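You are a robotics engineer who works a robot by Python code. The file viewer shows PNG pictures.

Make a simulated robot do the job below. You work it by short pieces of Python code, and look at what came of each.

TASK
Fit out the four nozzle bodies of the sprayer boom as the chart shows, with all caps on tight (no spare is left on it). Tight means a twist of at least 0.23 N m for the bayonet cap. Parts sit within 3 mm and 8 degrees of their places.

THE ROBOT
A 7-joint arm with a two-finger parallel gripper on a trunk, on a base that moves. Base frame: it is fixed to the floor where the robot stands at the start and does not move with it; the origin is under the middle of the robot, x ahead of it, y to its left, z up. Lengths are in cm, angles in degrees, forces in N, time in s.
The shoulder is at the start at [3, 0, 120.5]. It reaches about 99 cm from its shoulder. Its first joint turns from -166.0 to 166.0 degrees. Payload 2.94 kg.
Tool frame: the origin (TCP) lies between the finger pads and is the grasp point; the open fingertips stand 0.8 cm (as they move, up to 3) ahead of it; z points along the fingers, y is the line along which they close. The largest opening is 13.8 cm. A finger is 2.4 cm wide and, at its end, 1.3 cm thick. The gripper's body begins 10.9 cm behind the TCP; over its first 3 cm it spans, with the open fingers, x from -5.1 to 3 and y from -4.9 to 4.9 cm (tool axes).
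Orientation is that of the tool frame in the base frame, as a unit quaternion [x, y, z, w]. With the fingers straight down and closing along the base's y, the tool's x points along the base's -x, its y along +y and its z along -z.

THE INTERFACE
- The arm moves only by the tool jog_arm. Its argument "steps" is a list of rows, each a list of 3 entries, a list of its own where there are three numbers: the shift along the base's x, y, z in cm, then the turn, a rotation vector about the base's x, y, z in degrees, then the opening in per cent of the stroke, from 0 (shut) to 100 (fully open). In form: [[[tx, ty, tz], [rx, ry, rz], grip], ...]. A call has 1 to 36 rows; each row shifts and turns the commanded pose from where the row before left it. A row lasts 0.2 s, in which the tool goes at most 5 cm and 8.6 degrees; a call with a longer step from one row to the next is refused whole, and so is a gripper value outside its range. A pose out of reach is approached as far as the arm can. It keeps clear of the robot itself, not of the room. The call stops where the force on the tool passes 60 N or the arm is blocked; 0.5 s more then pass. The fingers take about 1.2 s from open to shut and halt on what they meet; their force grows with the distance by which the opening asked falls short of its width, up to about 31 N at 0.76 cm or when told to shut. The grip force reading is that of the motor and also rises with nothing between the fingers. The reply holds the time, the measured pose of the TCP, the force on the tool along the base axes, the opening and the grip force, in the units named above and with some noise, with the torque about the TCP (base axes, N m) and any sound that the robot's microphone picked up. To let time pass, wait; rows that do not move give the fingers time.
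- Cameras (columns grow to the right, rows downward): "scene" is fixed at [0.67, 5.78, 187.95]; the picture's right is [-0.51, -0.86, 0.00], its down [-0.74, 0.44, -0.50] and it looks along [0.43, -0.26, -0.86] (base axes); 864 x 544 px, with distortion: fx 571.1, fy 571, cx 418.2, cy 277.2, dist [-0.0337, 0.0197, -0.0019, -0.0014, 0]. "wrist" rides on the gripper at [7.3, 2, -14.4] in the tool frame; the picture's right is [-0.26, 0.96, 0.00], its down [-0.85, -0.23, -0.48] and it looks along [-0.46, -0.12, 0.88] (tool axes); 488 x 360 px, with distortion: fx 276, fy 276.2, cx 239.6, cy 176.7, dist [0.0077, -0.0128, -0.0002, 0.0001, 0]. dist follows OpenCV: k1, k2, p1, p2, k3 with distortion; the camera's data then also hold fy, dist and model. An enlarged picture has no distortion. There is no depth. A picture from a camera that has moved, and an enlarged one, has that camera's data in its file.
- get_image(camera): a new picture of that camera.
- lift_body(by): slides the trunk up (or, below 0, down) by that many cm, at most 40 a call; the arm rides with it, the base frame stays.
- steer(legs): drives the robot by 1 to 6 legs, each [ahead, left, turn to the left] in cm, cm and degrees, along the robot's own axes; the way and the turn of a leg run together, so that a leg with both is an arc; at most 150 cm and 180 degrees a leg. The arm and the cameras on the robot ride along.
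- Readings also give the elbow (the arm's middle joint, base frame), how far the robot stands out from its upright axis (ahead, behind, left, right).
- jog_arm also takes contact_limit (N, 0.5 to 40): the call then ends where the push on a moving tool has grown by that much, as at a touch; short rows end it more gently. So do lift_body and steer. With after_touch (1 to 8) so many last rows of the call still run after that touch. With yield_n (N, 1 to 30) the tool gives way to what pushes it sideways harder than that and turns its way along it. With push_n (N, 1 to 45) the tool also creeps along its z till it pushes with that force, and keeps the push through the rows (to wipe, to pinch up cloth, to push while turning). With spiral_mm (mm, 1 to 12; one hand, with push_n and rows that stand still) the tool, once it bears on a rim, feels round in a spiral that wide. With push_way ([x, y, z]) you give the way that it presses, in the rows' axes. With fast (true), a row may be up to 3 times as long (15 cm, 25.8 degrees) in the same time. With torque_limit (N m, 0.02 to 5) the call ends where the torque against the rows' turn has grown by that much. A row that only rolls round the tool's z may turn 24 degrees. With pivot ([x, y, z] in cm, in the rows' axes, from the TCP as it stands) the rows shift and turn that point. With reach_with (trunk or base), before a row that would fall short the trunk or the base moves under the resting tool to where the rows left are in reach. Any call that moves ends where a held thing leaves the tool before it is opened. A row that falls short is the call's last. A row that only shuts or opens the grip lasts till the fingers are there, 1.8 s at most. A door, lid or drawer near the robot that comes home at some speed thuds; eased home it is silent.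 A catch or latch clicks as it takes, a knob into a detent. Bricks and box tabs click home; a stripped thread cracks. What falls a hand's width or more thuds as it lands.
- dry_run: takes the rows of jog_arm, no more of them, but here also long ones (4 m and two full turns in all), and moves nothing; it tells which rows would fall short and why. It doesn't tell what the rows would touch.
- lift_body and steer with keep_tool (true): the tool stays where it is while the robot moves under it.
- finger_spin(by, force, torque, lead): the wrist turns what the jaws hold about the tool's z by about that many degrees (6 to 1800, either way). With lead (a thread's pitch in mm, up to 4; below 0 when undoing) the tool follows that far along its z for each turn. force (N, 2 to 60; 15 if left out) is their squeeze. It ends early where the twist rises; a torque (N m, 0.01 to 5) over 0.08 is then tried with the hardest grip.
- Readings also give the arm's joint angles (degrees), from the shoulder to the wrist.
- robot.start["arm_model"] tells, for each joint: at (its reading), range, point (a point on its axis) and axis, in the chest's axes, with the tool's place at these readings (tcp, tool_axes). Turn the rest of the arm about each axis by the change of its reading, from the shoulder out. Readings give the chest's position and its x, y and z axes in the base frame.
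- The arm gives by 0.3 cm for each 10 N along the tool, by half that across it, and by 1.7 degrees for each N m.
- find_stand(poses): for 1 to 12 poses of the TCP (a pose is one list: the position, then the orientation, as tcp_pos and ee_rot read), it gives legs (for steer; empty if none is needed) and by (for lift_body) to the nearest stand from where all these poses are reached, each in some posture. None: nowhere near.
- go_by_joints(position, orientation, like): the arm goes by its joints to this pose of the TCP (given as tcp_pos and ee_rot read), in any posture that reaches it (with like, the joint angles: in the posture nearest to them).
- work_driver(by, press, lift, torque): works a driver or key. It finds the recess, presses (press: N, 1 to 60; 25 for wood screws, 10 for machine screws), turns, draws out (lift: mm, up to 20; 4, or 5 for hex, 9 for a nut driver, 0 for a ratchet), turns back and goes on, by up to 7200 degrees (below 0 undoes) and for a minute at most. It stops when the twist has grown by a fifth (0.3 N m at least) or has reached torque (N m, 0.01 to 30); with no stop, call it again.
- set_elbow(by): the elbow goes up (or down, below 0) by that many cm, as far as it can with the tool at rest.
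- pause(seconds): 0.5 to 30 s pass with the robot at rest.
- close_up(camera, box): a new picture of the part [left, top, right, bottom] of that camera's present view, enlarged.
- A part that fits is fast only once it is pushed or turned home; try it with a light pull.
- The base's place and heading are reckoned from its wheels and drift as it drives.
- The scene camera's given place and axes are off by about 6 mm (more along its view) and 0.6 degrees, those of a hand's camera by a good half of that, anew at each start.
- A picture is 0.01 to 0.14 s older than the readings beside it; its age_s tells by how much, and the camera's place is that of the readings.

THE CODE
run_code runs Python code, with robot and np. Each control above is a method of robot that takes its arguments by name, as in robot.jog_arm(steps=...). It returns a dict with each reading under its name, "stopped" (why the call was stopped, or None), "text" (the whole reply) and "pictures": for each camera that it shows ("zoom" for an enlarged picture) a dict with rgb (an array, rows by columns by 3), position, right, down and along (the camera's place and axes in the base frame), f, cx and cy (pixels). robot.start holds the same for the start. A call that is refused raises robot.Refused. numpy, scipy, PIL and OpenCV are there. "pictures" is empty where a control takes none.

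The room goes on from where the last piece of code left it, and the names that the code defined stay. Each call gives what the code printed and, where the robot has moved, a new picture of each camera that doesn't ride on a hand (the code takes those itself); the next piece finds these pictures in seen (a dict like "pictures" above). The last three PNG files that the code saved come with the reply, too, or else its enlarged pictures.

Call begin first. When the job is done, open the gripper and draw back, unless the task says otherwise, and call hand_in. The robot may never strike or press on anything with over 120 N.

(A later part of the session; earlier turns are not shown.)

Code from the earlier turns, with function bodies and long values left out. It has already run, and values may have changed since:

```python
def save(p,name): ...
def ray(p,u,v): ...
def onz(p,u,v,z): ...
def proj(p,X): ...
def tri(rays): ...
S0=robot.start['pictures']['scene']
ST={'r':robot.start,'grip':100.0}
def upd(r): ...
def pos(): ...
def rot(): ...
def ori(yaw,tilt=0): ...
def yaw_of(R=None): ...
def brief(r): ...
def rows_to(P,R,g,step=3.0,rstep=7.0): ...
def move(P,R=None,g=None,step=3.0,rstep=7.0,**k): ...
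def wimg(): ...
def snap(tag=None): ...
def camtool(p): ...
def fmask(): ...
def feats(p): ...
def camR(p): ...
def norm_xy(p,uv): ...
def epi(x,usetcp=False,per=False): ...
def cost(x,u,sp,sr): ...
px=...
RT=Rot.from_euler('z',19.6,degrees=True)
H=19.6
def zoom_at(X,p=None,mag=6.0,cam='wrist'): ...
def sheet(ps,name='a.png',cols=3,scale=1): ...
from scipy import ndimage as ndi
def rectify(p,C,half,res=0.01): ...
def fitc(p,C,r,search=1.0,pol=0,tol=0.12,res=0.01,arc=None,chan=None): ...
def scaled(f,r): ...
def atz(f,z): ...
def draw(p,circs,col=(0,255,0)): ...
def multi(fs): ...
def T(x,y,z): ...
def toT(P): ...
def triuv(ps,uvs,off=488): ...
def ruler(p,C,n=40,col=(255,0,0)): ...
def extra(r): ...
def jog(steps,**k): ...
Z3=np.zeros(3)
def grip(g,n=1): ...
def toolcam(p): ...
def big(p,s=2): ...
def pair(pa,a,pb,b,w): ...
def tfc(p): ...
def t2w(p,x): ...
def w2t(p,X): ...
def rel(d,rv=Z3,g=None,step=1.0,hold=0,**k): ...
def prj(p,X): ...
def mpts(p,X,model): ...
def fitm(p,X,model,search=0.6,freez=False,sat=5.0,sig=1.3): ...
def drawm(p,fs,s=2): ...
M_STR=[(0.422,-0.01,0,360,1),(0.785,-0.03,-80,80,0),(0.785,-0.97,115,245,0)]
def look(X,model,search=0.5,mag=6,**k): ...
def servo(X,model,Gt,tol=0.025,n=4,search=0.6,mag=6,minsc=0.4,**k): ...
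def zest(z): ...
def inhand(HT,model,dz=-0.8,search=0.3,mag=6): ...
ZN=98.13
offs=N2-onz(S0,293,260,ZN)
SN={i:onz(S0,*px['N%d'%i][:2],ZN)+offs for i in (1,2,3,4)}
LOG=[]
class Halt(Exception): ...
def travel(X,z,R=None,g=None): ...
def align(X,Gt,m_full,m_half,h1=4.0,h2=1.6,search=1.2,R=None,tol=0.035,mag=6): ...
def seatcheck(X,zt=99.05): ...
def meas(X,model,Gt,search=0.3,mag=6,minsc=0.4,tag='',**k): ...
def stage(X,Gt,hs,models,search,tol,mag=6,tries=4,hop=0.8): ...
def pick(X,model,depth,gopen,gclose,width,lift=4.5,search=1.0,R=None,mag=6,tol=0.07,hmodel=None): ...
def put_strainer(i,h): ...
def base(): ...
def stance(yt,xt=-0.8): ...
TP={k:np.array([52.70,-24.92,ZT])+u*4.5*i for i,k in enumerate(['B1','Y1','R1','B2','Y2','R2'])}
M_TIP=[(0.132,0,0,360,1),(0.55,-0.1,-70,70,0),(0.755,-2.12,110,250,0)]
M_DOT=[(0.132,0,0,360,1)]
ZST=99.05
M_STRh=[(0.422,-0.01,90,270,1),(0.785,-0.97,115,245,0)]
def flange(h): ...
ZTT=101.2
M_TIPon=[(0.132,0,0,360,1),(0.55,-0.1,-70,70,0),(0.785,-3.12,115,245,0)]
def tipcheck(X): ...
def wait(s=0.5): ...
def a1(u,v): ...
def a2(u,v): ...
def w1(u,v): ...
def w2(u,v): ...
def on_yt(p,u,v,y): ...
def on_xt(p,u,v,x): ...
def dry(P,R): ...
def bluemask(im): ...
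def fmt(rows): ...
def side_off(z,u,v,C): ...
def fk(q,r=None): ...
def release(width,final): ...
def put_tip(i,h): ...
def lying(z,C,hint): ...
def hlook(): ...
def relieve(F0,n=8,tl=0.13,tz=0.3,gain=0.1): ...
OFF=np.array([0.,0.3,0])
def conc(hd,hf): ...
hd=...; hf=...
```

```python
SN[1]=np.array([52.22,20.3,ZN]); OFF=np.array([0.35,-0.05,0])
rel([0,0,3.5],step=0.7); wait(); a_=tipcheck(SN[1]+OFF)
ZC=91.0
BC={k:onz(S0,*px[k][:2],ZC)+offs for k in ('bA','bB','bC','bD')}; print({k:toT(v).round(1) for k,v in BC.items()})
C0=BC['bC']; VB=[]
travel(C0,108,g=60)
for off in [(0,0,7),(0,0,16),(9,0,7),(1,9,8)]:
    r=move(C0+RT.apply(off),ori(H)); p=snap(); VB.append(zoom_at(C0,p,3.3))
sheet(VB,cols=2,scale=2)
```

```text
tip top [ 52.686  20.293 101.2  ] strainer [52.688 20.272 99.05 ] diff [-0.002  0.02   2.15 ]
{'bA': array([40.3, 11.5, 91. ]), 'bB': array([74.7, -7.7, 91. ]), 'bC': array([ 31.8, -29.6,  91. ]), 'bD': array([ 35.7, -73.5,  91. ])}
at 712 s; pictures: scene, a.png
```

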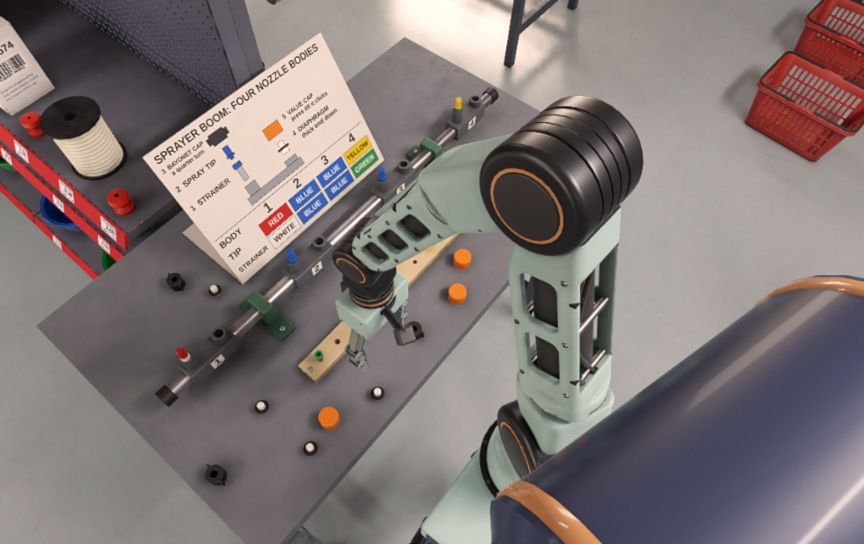

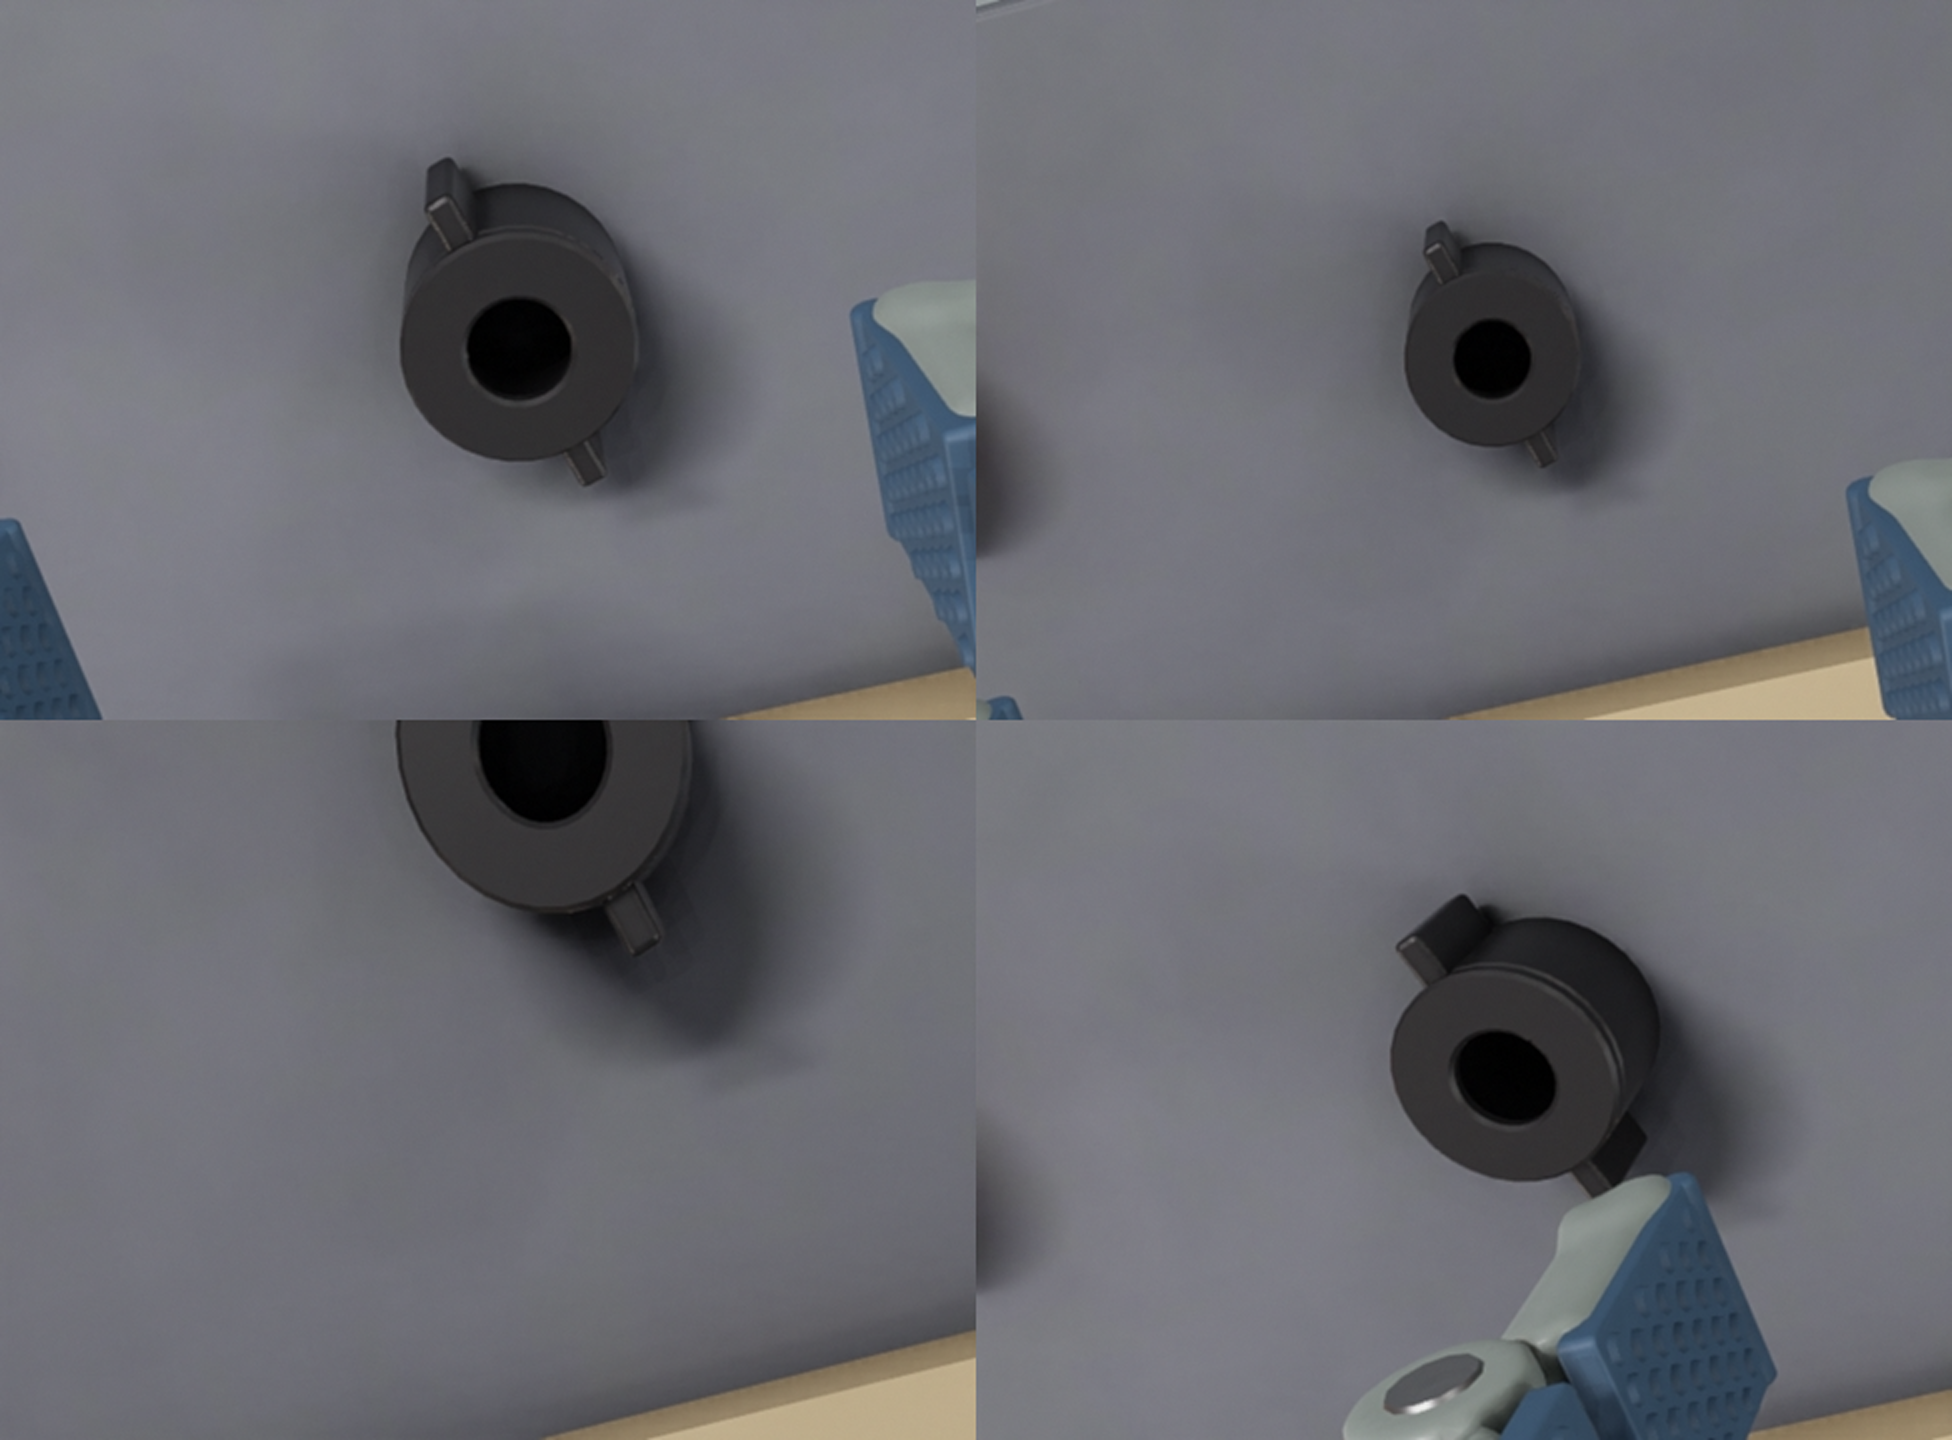

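```python
uv=[(519/2,348/2),((1492-976)/2,358/2),(544/2,(748-720)/2),((1505-976)/2,(1078-720)/2)]
X,e=tri([ray(p,*q) for p,q in zip(VB,uv)]); print(X,e)
fs=[fitc(VB[i],X,0.68,0.3,pol=1,tol=0.2) for i in (0,1,3)]; print(multi(fs)); X=multi(fs)[0]
fo=[fitc(VB[i],X,1.55,0.2,pol=1,tol=0.1,arc=(H-70,H+70)) for i in (0,1)]; print([f['r'] for f in fo])
for hh in (2.2,2.5,2.8):
    m=[(0.68,-0.03,0,360,1),(1.53,-0.05,-80,80,1),(1.55,-hh,120,240,1)]
    print(hh,[fitm(VB[i],X,m,0.1)['off'] for i in (0,1,3)])
# wings
for zz in (X[2]-0.3,X[2]-0.5):
    w=[onz(VB[0],u/2,v/2,zz)-X for u,v in [(436,201),(596,482)]]; print(zz,w,[np.hypot(*q[:2]) for q in w],np.degrees(np.arctan2(*(w[1]-w[0])[1::-1])))
print(tri([ray(VB[0],436/2,201/2),ray(VB[3],(1405-976)/2,(941-720)/2)]),tri([ray(VB[0],438/2,161/2),ray(VB[3],(1459-976)/2,(899-720)/2)]))
```

```text
[ 39.789 -16.749  91.062] [np.float64(0.15102392081705215), np.float64(0.07715419231941124), np.float64(0.12555975815208453), np.float64(0.0705054300157118)]
(array([ 39.933, -16.815,  90.771]), array([0.099, 0.078, 0.042]), array([0.648, 0.638, 0.648]))
[np.float64(1.4833500822148105), np.float64(1.4734392148737063)]
2.2 [[(np.float64(-0.011), 0.58), (np.float64(-0.025), 0.33), (np.float64(-0.011), 0.7)], [(np.float64(-0.023), 0.59), (np.float64(-0.003), 0.78), (np.float64(-0.053), 0.27)], [(np.float64(-0.03), 0.59), (np.float64(-0.014), 0.93), (np.float64(-0.016), 0.83)]]
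2.5 [[(np.float64(-0.014), 0.6), (np.float64(-0.004), 0.8), (np.float64(-0.038), 0.1)], [(np.float64(-0.025), 0.59), (np.float64(-0.0), 0.78), (np.float64(-0.058), 0.0)], [(np.float64(-0.028), 0.56), (np.float64(-0.006), 0.95), (None, 0.03)]]
2.8 [[(np.float64(-0.014), 0.6), (np.float64(-0.003), 0.82), (np.float64(-0.031), 0.07)], [(np.float64(-0.029), 0.6), (np.float64(-0.001), 0.78), (None, 0.03)], [(np.float64(-0.03), 0.54), (np.float64(-0.008), 0.95), (np.float64(-0.047), 0.03)]]
90.47148262873127 [array([-1.769, -1.209, -0.3  ]), array([ 1.742,  1.12 , -0.3  ])] [np.float64(2.142859017468834), np.float64(2.0706728955235265)] 33.556086279223344
90.27148262873126 [array([-1.717, -1.208, -0.5  ]), array([ 1.826,  1.142, -0.5  ])] [np.float64(2.0998494836280837), np.float64(2.1532739887262595)] 33.55608627922335
(array([ 38.215, -18.012,  90.518]), [np.float64(0.06326722038165235), np.float64(0.06326722038164359)]) (array([ 38.243, -18.015,  88.444]), [np.float64(0.0759202005778974), np.float64(0.07592020057788942)])
at 712 s; pictures: none, as the robot has not moved
```

```python
ZC=90.76
M_CAP=[(0.645,-0.03,0,360,1),(1.49,-0.05,-80,80,1),(1.51,-2.33,120,240,1)]
M_CAPh=[(0.645,-0.03,0,360,1),(1.49,-0.05,-35,35,0)]
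def wings(z,C):
    im,n=rectify(z,np.array(C)-[0,0,0.4],2.4,0.02); gI=im.mean(-1); th=np.radians(np.arange(0,360,1.0)); rr=np.arange(1.72,2.05,0.03)/0.02
    pr=ndi.map_coordinates(gI,[n+np.outer(np.sin(th),rr),n+np.outer(np.cos(th),rr)],order=1).mean(1)
    s=ndi.uniform_filter1d(pr,7,mode='wrap'); c=np.minimum(np.roll(s,14),np.roll(s,-14))-s; sc=c[:180]+c[180:]
    return float(np.argmax(sc)),float(sc.max())
print([wings(VB[i],X) for i in (0,1,3)])
def find_cap(C):
    travel(C,101,g=45); wait(); z,f=look(C,M_CAP,2.0,mag=3.3); a,s=wings(z,f['C']); a=(a-H+90)%180-90+H
    print('  cap',f['C'],toT(f['C']),'sc %.2f'%f['score'],'wings',a,s); return f['C'],a,drawm(z,f,1)
Cc,wa,im=find_cap(BC['bA']+OFF)
try:
    h=pick(Cc-OFF,M_CAP,1.6,36,15,3.0,lift=3.0,hmodel=M_CAPh,tol=0.07,search=0.7,R=ori(wa),mag=4)
finally: sheet([im]+LOG,cols=4)
```

```text
[(134.0, -6.8298187255859375), (24.0, 7.628265380859375), (143.0, 1.0389080047607422)]
  cap [34.871 24.871 91.   ] [41.194 11.732 91.   ] sc 0.91 wings 12.000000000000007 26.190095901489258
   h2.0 X [34.772 24.942 91.   ] sc 0.87 d [-0.162  0.117 -1.969]
   h0.6 X [34.749 24.777 91.   ] sc 0.87 d [ 0.033 -0.02  -0.574]
   h-1.6 X [34.742 24.74  91.   ] sc 0.77 d [ 0.024 -0.004  1.509]
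  gripped t 728.2 pos [34.76 25.01 91.79] ypr [11.59  0.01  0.11] F [-0.3, -0.3, -0.6] T [0.01, 0.05, -0.01] open 2.98 gf 25.5 stop None
  before [ 0.037 -0.165  0.761] in hand [ 0.023 -0.158  0.761] sc 0.51 open 2.98
at 731 s; pictures: scene, a.png
```

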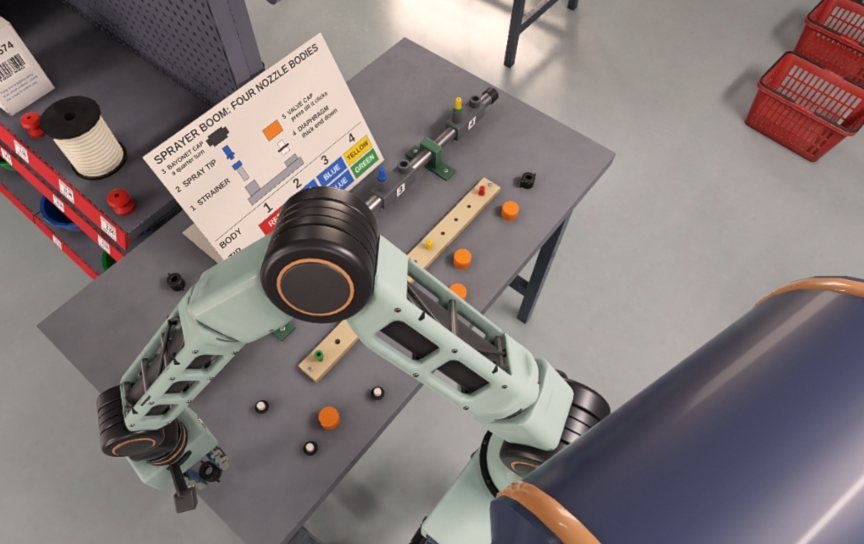

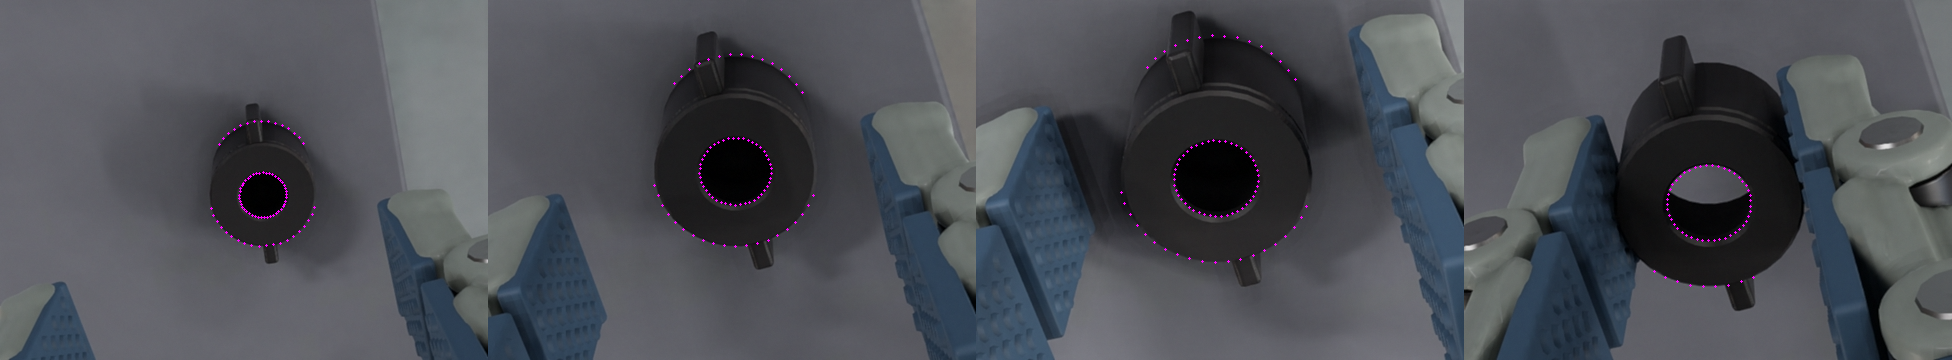

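```python
M_CAPh=[(0.645,-0.03,0,360,0),(1.49,-0.05,-35,35,0),(1.5,-2.33,135,180,0),(1.5,-2.33,210,240,0)]
for hz in (0.76,0.9,1.0,1.15):
    z,f,hh_=inhand(np.array([0.023-(hz-0.76)*0.47,-0.16,hz]),M_CAPh,mag=4); print(hh_,f['off'])
f2=fitm(z,f['C'],M_CAPh,0.03,freez=True); print(w2t(z,f2['C']))
z,f,h=inhand(np.array([-0.09,-0.19,1.0]),M_CAPh,mag=4); LOG.clear(); LOG.append(drawm(z,f,1))
for k in BC: BC[k][2]=ZC
YC=H+25
Gt=h+[0,0,2.4]; X=np.r_[(SN[1]+OFF)[:2],ZTT]
SAFE=110.0
travel(X,X[2]+Gt[2]+7.0,ori(YC)); wait(); z,f=look(X-[0,0,0],M_TIPon,0.8,mag=5); print(f['C'],f['score'],f['off'],f['C']-t2w(z,Gt)); LOG.append(drawm(z,f,1))
sheet(LOG,cols=2,scale=2)
```

```text
[ 0.032 -0.151  0.76 ] [(np.float64(0.008), 0.82), (np.float64(-0.005), 0.89), (np.float64(-0.032), 0.0), (np.float64(-0.021), 0.62)]
[-0.042 -0.178  0.9  ] [(np.float64(0.013), 0.79), (np.float64(-0.0), 0.89), (np.float64(-0.005), 1.0), (np.float64(-0.004), 0.75)]
[-0.078 -0.195  1.   ] [(np.float64(0.015), 0.68), (np.float64(0.014), 1.0), (np.float64(-0.0), 1.0), (np.float64(-0.002), 0.75)]
[-0.126 -0.203  1.15 ] [(np.float64(0.001), 0.63), (np.float64(0.018), 0.11), (np.float64(-0.003), 1.0), (np.float64(0.003), 0.75)]
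[-0.039 -0.176  0.893]
[ 52.578  20.292 101.2  ] 0.9460211095430662 [(np.float64(-0.007), 1.0), (np.float64(-0.014), 0.86), (np.float64(0.021), 1.0)] [-0.149  0.026 -7.311]
at 735 s; pictures: scene, a.png
```

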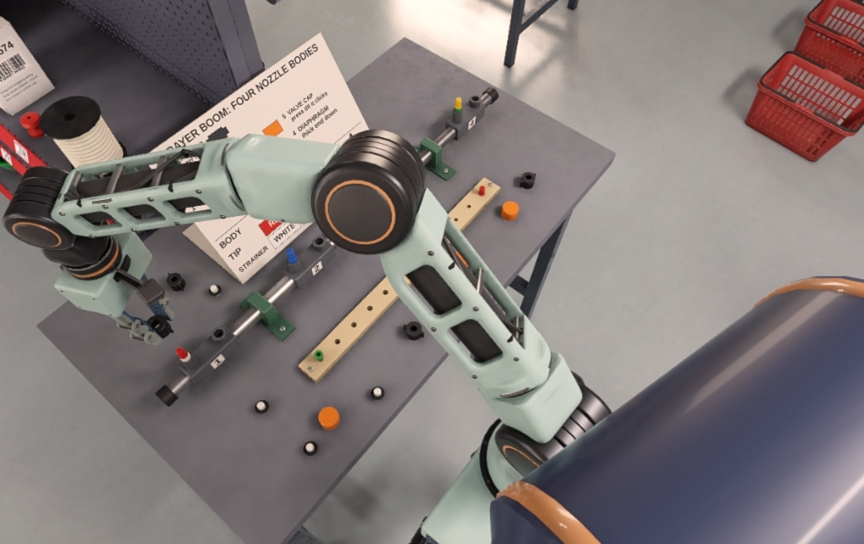

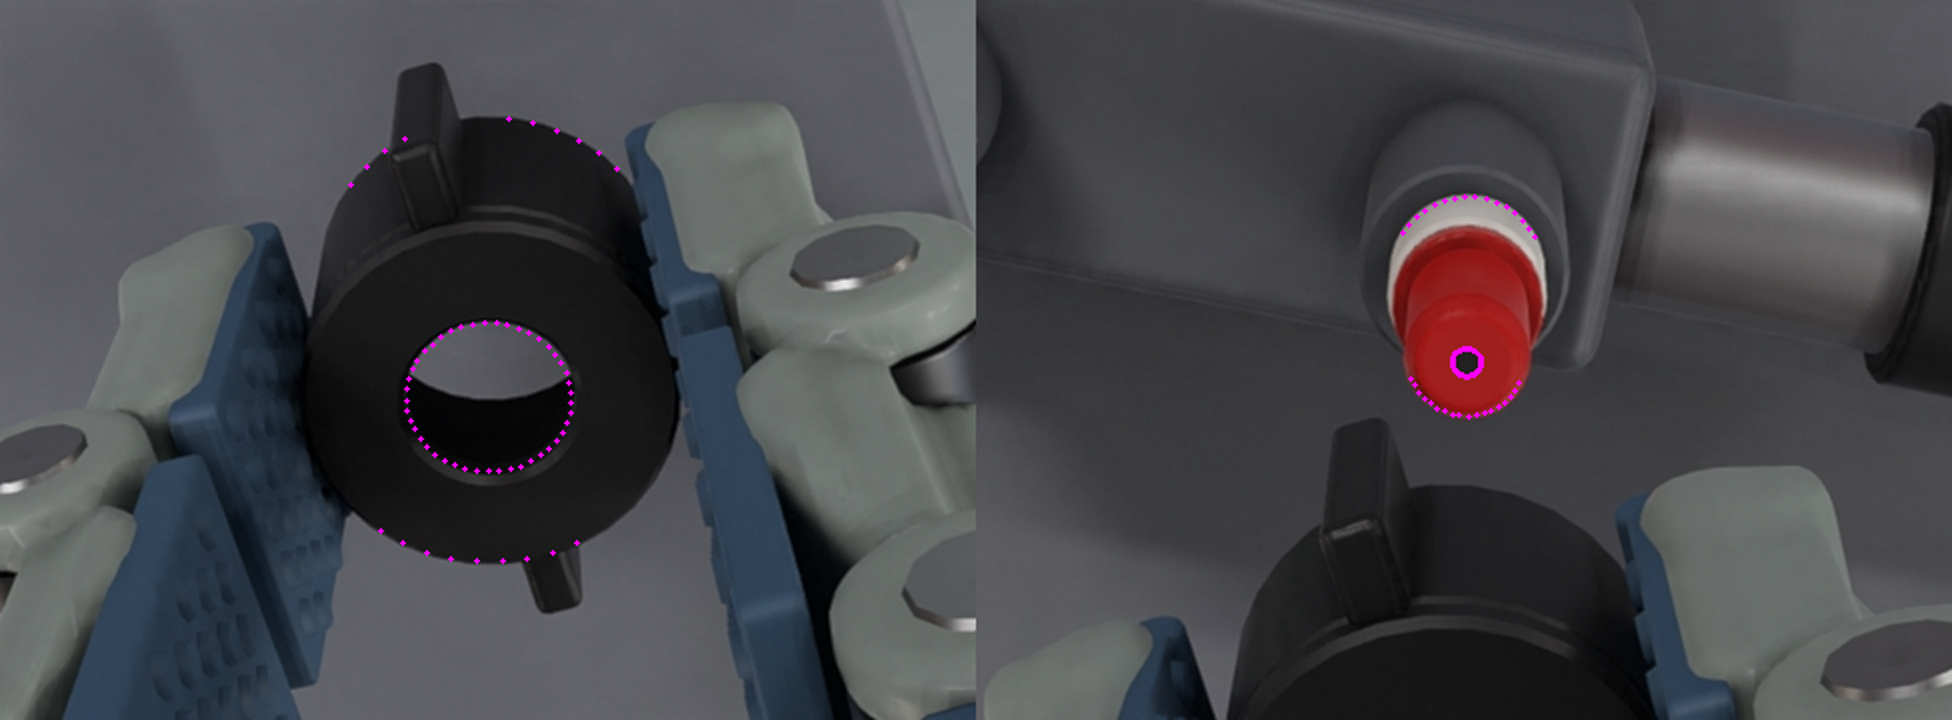

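```python
h=np.array([-0.05,-0.18,0.93]); Gt=h+[0,0,2.4]
M_TIPlow=[(0.79,-3.12,115,245,0),(1.04,-3.07,115,245,0),(1.10,-3.14,115,245,0)]
LOG.clear()
try:
    X,z,f=stage(f['C'],Gt,[7,4.5,1.0,-0.6],[M_TIPon,M_TIPon[2:]+[(0.755,-2.12,115,245,0)],M_TIPlow,M_TIPlow[1:]],0.5,0.06,tries=2,hop=0.6)
    d=f['d']; r=rel([d[0]*0.6,d[1]*0.6,d[2]-1.6],step=0.2,contact_limit=3); wait()
    p=wimg(); z=zoom_at(t2w(p,h),p,6); fd=fitm(z,X,M_DOT,0.25); print('dot',fd['score'],fd['C']-t2w(z,h)); LOG.append(drawm(z,fd,1))
finally: sheet(LOG,cols=3,scale=1.3)
```

```text
h7.0 X [ 52.796  20.226 101.2  ] sc 0.95 d [-0.11   0.031 -7.422]
   h4.5 X [ 52.596  20.285 101.2  ] sc 1.00 d [ 0.06   0.028 -4.323]
   h1.0 X [ 52.658  20.103 101.2  ] sc 0.71 d [ 0.051 -0.157 -1.102]
   h-0.6 X [ 52.819  20.177 101.2  ] sc 0.48 d [-0.022  0.098  0.68 ]
   again X [ 52.813  20.188 101.2  ] sc 0.43 d [-0.023  0.092  0.702]
Traceback (most recent call last):
  File "code86", line 5, in <module>
    X,z,f=stage(f['C'],Gt,[7,4.5,1.0,-0.6],[M_TIPon,M_TIPon[2:]+[(0.755,-2.12,115,245,0)],M_TIPlow,M_TIPlow[1:]],0.5,0.06,tries=2,hop=0.6)
          ~~~~~^^^^^^^^^^^^^^^^^^^^^^^^^^^^^^^^^^^^^^^^^^^^^^^^^^^^^^^^^^^^^^^^^^^^^^^^^^^^^^^^^^^^^^^^^^^^^^^^^^^^^^^^^^^^^^^^^^^^^^^^^^^
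  File "code36", line 20, in stage
    X,z,f=meas(X,models[-1],Gt,0.3,mag,tag='again'); d=f['d']
          ~~~~^^^^^^^^^^^^^^^^^^^^^^^^^^^^^^^^^^^^^
  File "code36", line 4, in meas
    LOG.append(drawm(z,f,1)); raise Halt('poor fit %.2f %.2f %s'%(f['score'],f['inl'],f['off']))
                              ^^^^^^^^^^^^^^^^^^^^^^^^^^^^^^^^^^^^^^^^^^^^^^^^^^^^^^^^^^^^^^^^^^
Halt: poor fit 0.35 0.29 [(np.float64(-0.001), 0.12), (np.float64(0.0), 0.45)]
at 746 s; pictures: scene, a.png
```

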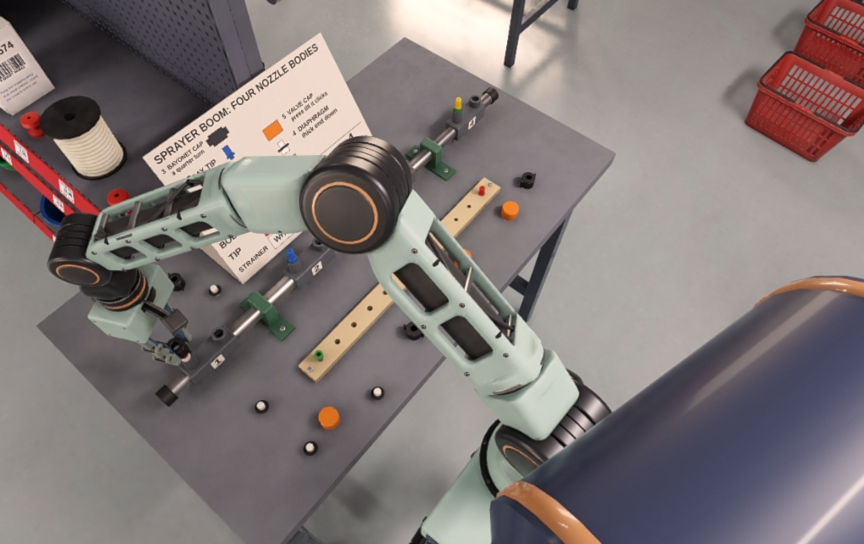

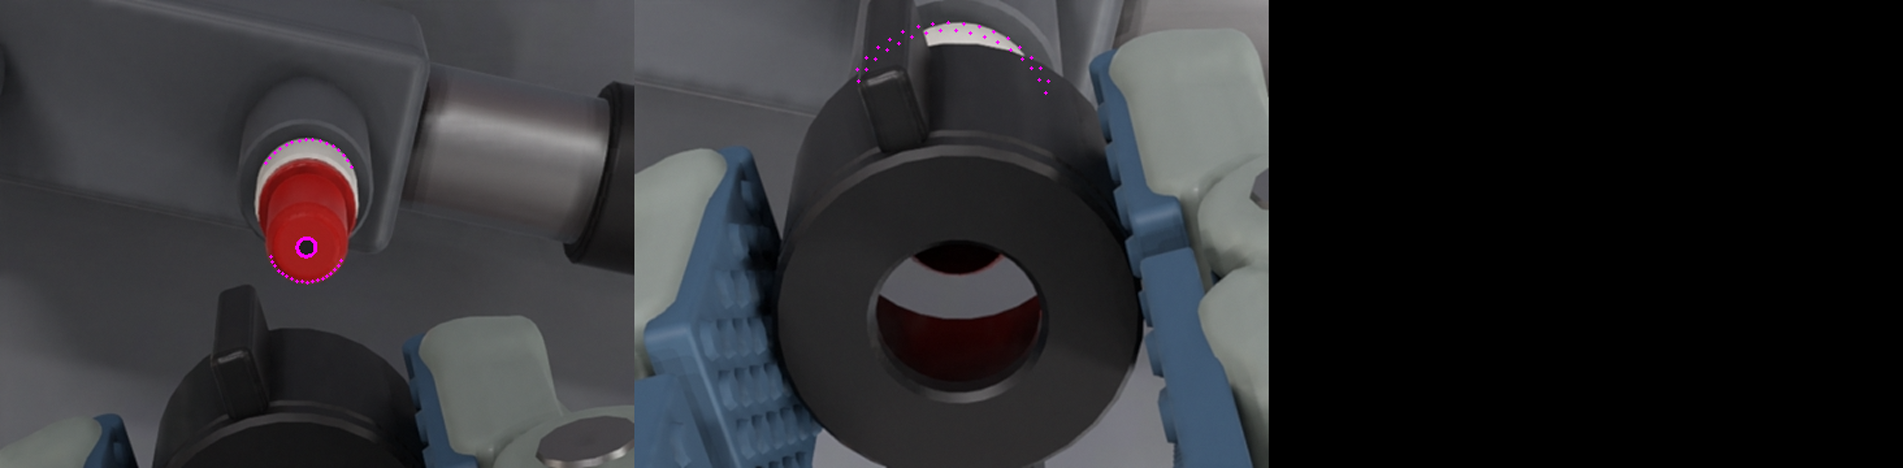

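```python
X=np.array([52.62,20.27,ZTT]); LOG.clear()
M_LOW=[(0.79,-3.12,135,195,0),(1.04,-3.07,120,195,0),(1.10,-3.14,120,195,0)]
def caplook(X,Gt,model,dz=-1.5,search=0.35):
    wait(); z=zoom_at(X+[0,0,dz],None,5); f=fitm(z,X,model,search)
    d=f['C']-t2w(z,Gt); e=zest(z)-tfc(z)[0][2]; v=f['C']-z['position']; d[:2]+=v[:2]/(-v[2])*e; d[2]-=e
    print('   X',f['C'],'sc %.2f'%f['score'],'d',d); LOG.append(drawm(z,f,1)); return z,f,d
z,f,d=caplook(X,Gt,M_LOW)
fa=fitm(z,f['C'],[(0.55,-0.1,-40,40,0)],0.2); print(fa['C'],fa['score']); sheet([drawm(z,[f,fa],2)],cols=1)
```

```text
X [ 52.774  20.13  101.2  ] sc 0.77 d [ 0.052 -0.054  0.505]
[ 52.703  20.153 101.2  ] 0.9998962650946283
at 747 s; pictures: scene, a.png
```

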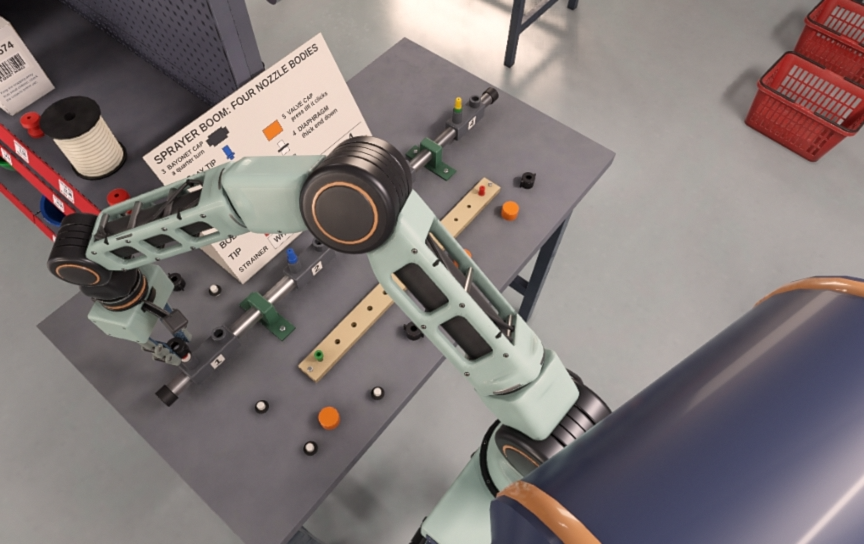

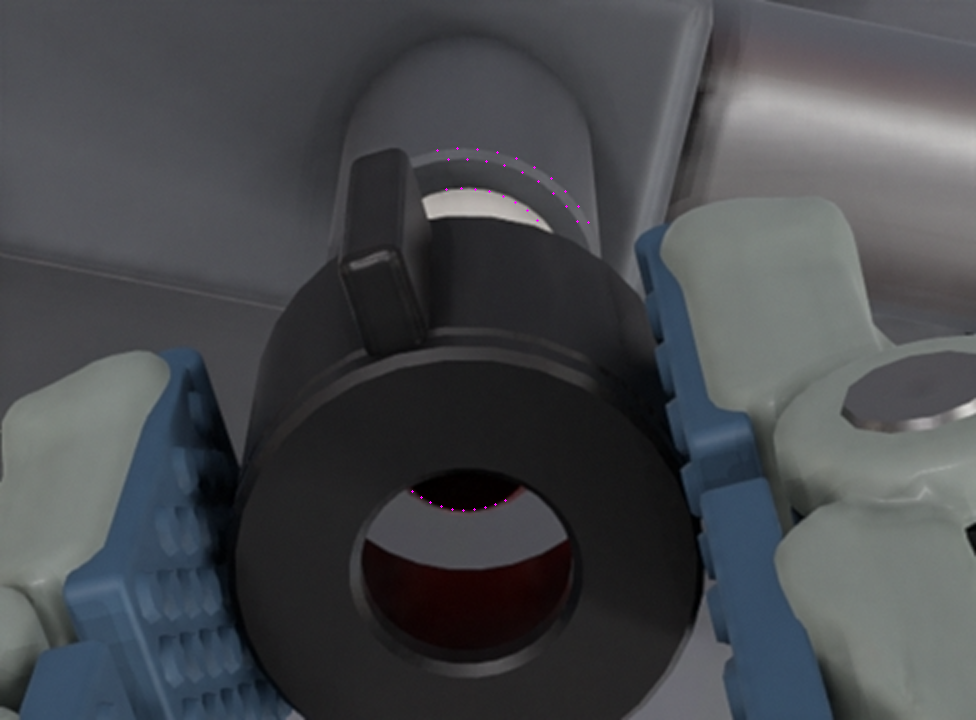

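```python
LOG.clear(); X=f['C']
r=rel([0.01,-0.03,-1.2],step=0.15,contact_limit=3); wait()
def viahole(X,h):
    p=wimg(); z=zoom_at(t2w(p,h),p,6); im=z['rgb'].astype(float); z2=dict(z,rgb=np.clip(im*2.5,0,255).astype(np.uint8))
    fd=fitm(z2,X,M_DOT+[(0.5,-0.03,-50,50,0)],0.3); d=fd['C']-t2w(z,h); print('   dot sc %.2f'%fd['score'],fd['off'],d); LOG.append(drawm(z2,fd,1)); return d,fd
d,fd=viahole(X,h)
sheet(LOG,cols=1,scale=2)
```

```text
dot sc 0.95 [(np.float64(0.005), 1.0), (np.float64(-0.01), 0.8)] [-0.043 -0.035 -0.722]
at 749 s; pictures: scene, a.png
```

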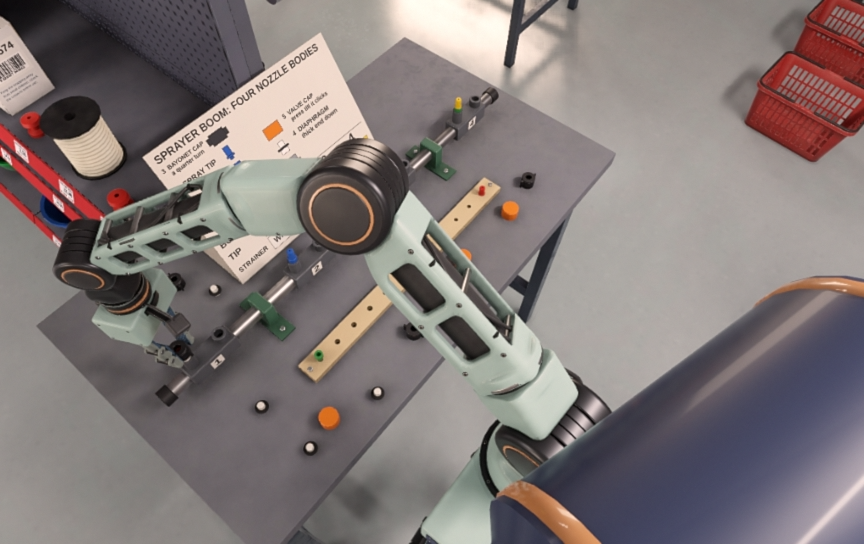

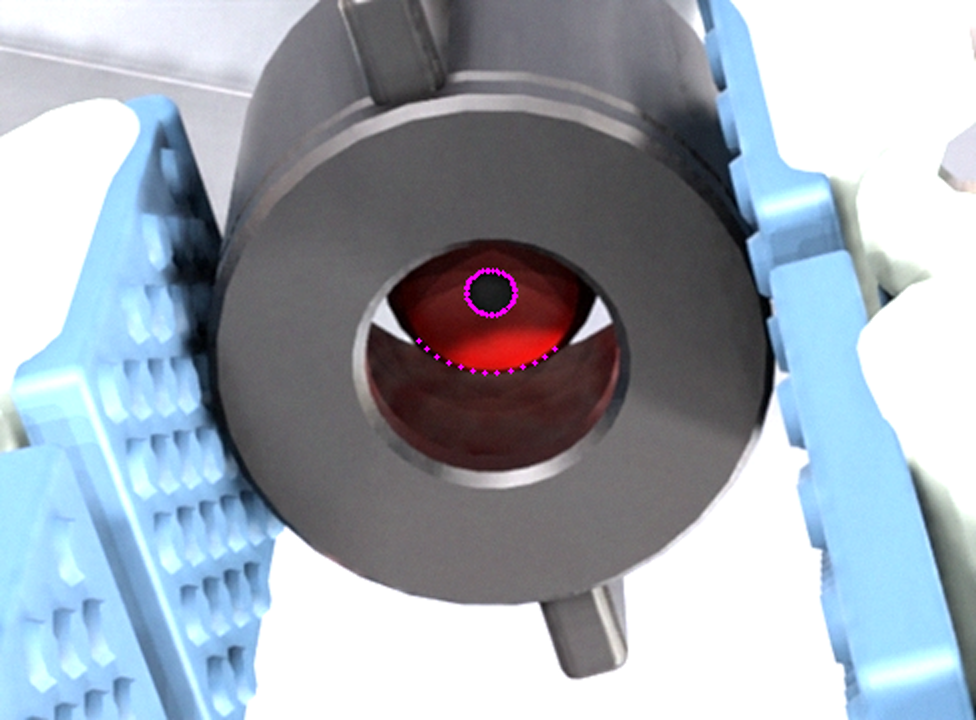

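```python
LOG.clear()
r=rel([-0.03,-0.025,-1.0],step=0.1,contact_limit=4); print(brief(r)); wait(); d,fd=viahole(X,h)
if not r['stopped']:
    r=rel([d[0]*0.6,d[1]*0.6,-2.0],step=0.08,contact_limit=4); print(brief(r)); r=wait(1); print(r['mean force']); d,fd=viahole(X,h)
    p=snap(); print('cap top',zest(p)-h[2])
sheet(LOG,cols=2,scale=2)
```

```text
t 751.8 pos [ 52.59  20.39 101.87] ypr [44.92 -0.3  -0.12] F [0.0, 0.1, 0.1] T [0.01, -0.01, 0.0] open 2.98 gf 25.7 stop None
   dot sc 0.95 [(np.float64(0.0), 1.0), (np.float64(-0.009), 0.92)] [-0.014 -0.026  0.203]
  NOTE: ["stopped in row 20: the force on the tool changed by as much as was asked; the commanded pose now lies on the row's line, as far along as the tool got"]
t 756.7 pos [ 52.73  20.41 100.52] ypr [45.03 -0.06  0.15] F [1.9, -1.4, 0.8] T [-0.05, -0.07, 0.03] open 2.98 gf 26.0 stop stopped in row 20: the force on the tool changed by as much as was asked; the commanded pose now lies on the row's line, as far along as the tool got
[3.46, -0.19, -0.25]
   dot sc 0.48 [(np.float64(0.0), 1.0), (np.float64(0.001), 0.96)] [-0.191 -0.063  1.574]
cap top 99.60779540349989
at 758 s; pictures: scene, a.png
```

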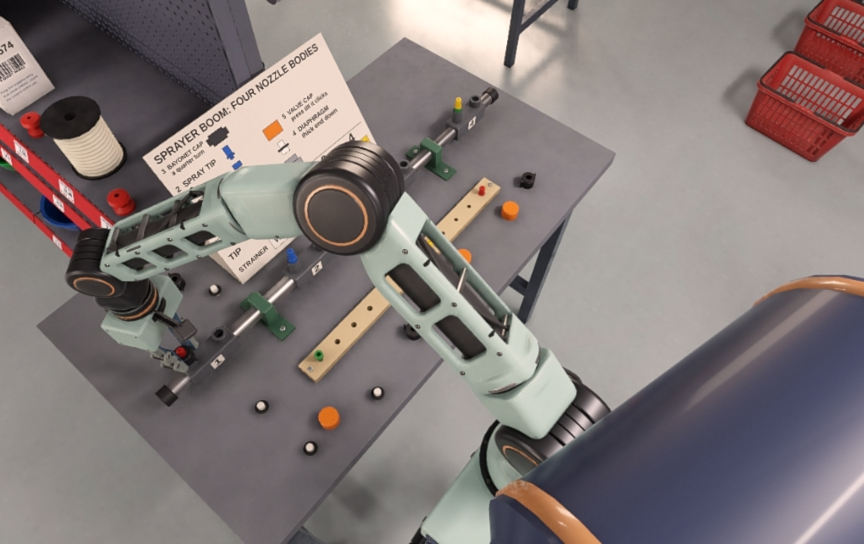

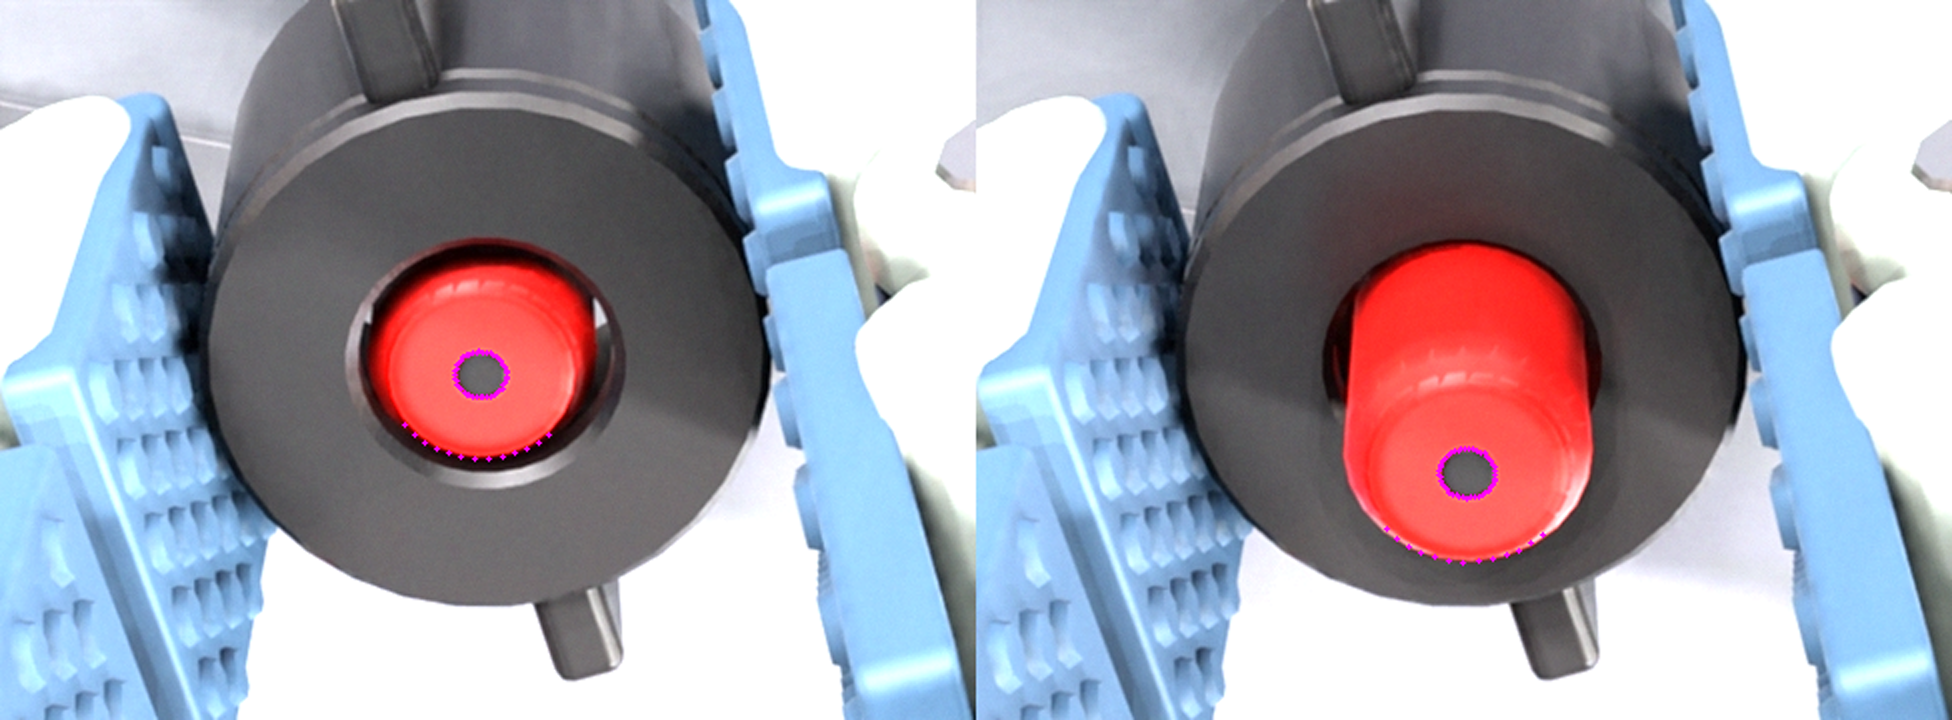

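```python
def ease(n=3,tol=1.2):
    for i in range(n):
        Fm=np.array(wait(1)['mean force']); print('   F',Fm)
        if np.hypot(*Fm[:2])<tol: break
        rel([Fm[0]*0.015,Fm[1]*0.015,0])
ease()
r=rel([0,0,-0.6],step=0.05,contact_limit=5); print(brief(r)); r=wait(1); print(r['mean force'])
def tq(n=5):
    v=[]; F=[]
    for i in range(n):
        r=wait(0.5); v.append(r['wrist_torque'][2]); F.append(r['mean force'])
    return np.mean(v),np.mean(F,0)
print(tq())
r=jog([[Z3,[0,0,-2],ST['grip']]]*10,push_n=4,torque_limit=0.15); print(brief(r)); print(tq())
LOG.clear(); d,fd=viahole(X,h); sheet(LOG,cols=1,scale=2)
```

```text
F [3.71 0.55 0.21]
   F [ 2.57 -1.16  0.25]
   F [ 0.8  -0.24  0.  ]
  NOTE: ["stopped in row 6: the force on the tool changed by as much as was asked; the commanded pose now lies on the row's line, as far along as the tool got"]
t 763.7 pos [ 52.74  20.4  100.53] ypr [45.03  0.03  0.36] F [0.3, -0.2, -0.1] T [0.04, -0.01, 0.05] open 2.98 gf 25.3 stop stopped in row 6: the force on the tool changed by as much as was asked; the commanded pose now lies on the row's line, as far along as the tool got
[1.09, 1.78, 0.1]
(np.float64(0.024), array([1.512, 2.084, 0.208]))
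t 769.6 pos [ 52.71  20.44 100.48] ypr [25.07 -0.09  0.14] F [1.6, 3.1, 3.4] T [0.18, 0.07, 0.04] open 2.98 gf 25.5 stop None
(np.float64(0.026000000000000002), array([0.134, 2.8  , 3.566]))
   dot sc 0.97 [(np.float64(0.0), 1.0), (np.float64(0.002), 0.84)] [-0.181 -0.009  1.572]
at 772 s; pictures: scene, a.png
```

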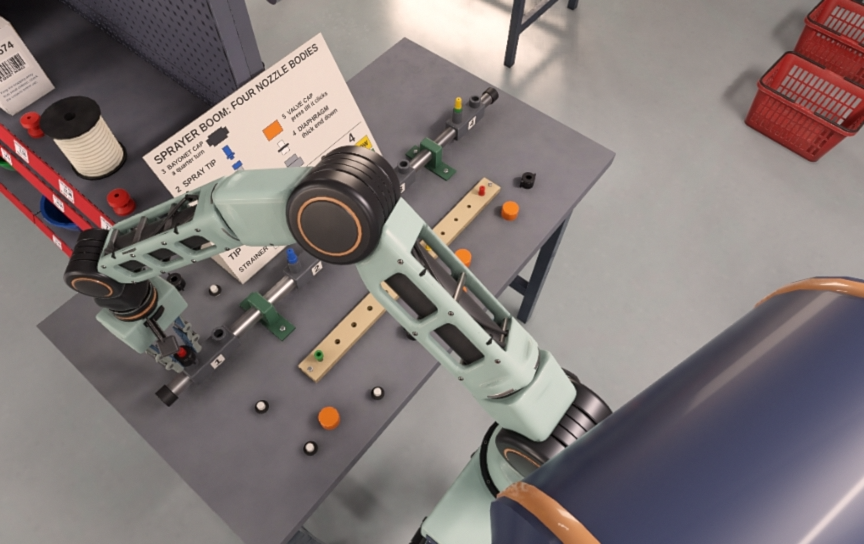

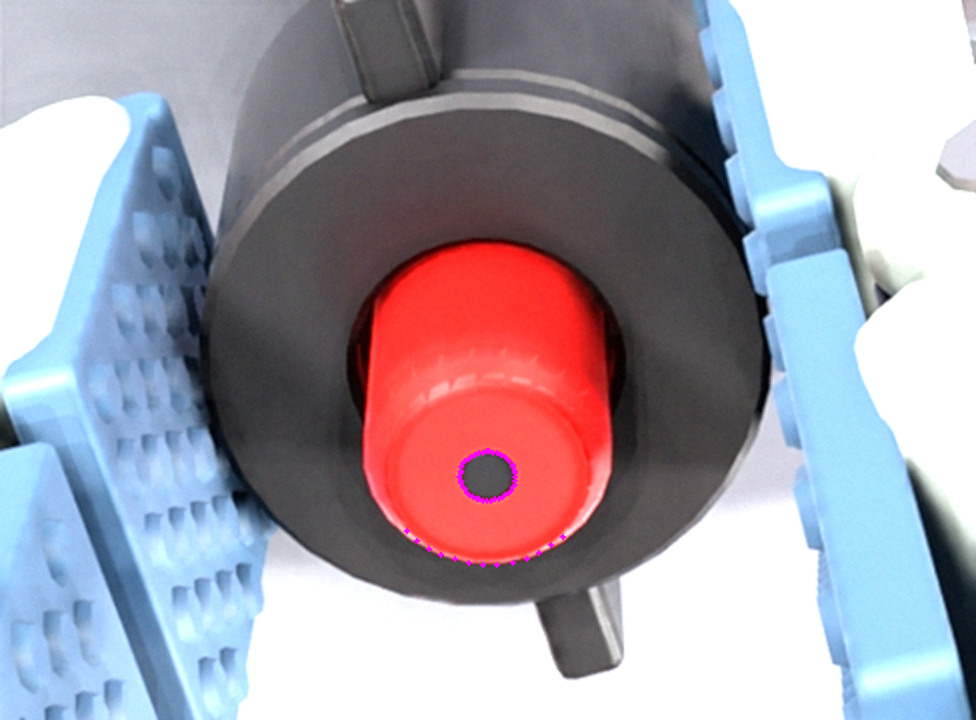

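```python
for k in range(6):
    r=jog([[Z3,[0,0,-1.5],ST['grip']]]*12,push_n=3,torque_limit=0.12); t,F=tq(3); print(brief(r)[:110],'| Tz %.3f'%t,F)
    if r['stopped'] or t>0.1: break
LOG.clear(); d,fd=viahole(X,h); sheet(LOG,cols=1,scale=2)
```

```text
t 774.8 pos [ 52.59  20.35 100.51] ypr [ 7.22 -0.11  0.12] F [-0.3, 3.2, 4.5] T [0.13, 0.06, 0.04] open 2.98 g | Tz 0.020 [-0.153  3.023  3.51 ]
t 779.2 pos [ 52.58  20.38 100.46] ypr [-11.25  -0.26   0.32] F [1.8, 4.8, 1.0] T [0.01, -0.02, 0.05] open 2.9 | Tz 0.000 [1.003 4.427 1.947]
  NOTE: ['stopped in row 12: the torque grew by the amount asked; the commanded pose is now the measured one']
t 785.1 pos [ 52.58  20.58 100.41] ypr [-27.88  -0.31   0.28] F [-0.1, 1.4, -0.2] T [0.05, -0.02, 0.02] open 2 | Tz 0.027 [0.093 0.447 0.2  ]
   dot sc 0.25 [(np.float64(-0.007), 0.36), (np.float64(-0.002), 0.2)] [-0.043 -0.389  1.771]
at 787 s; pictures: scene, a.png
```

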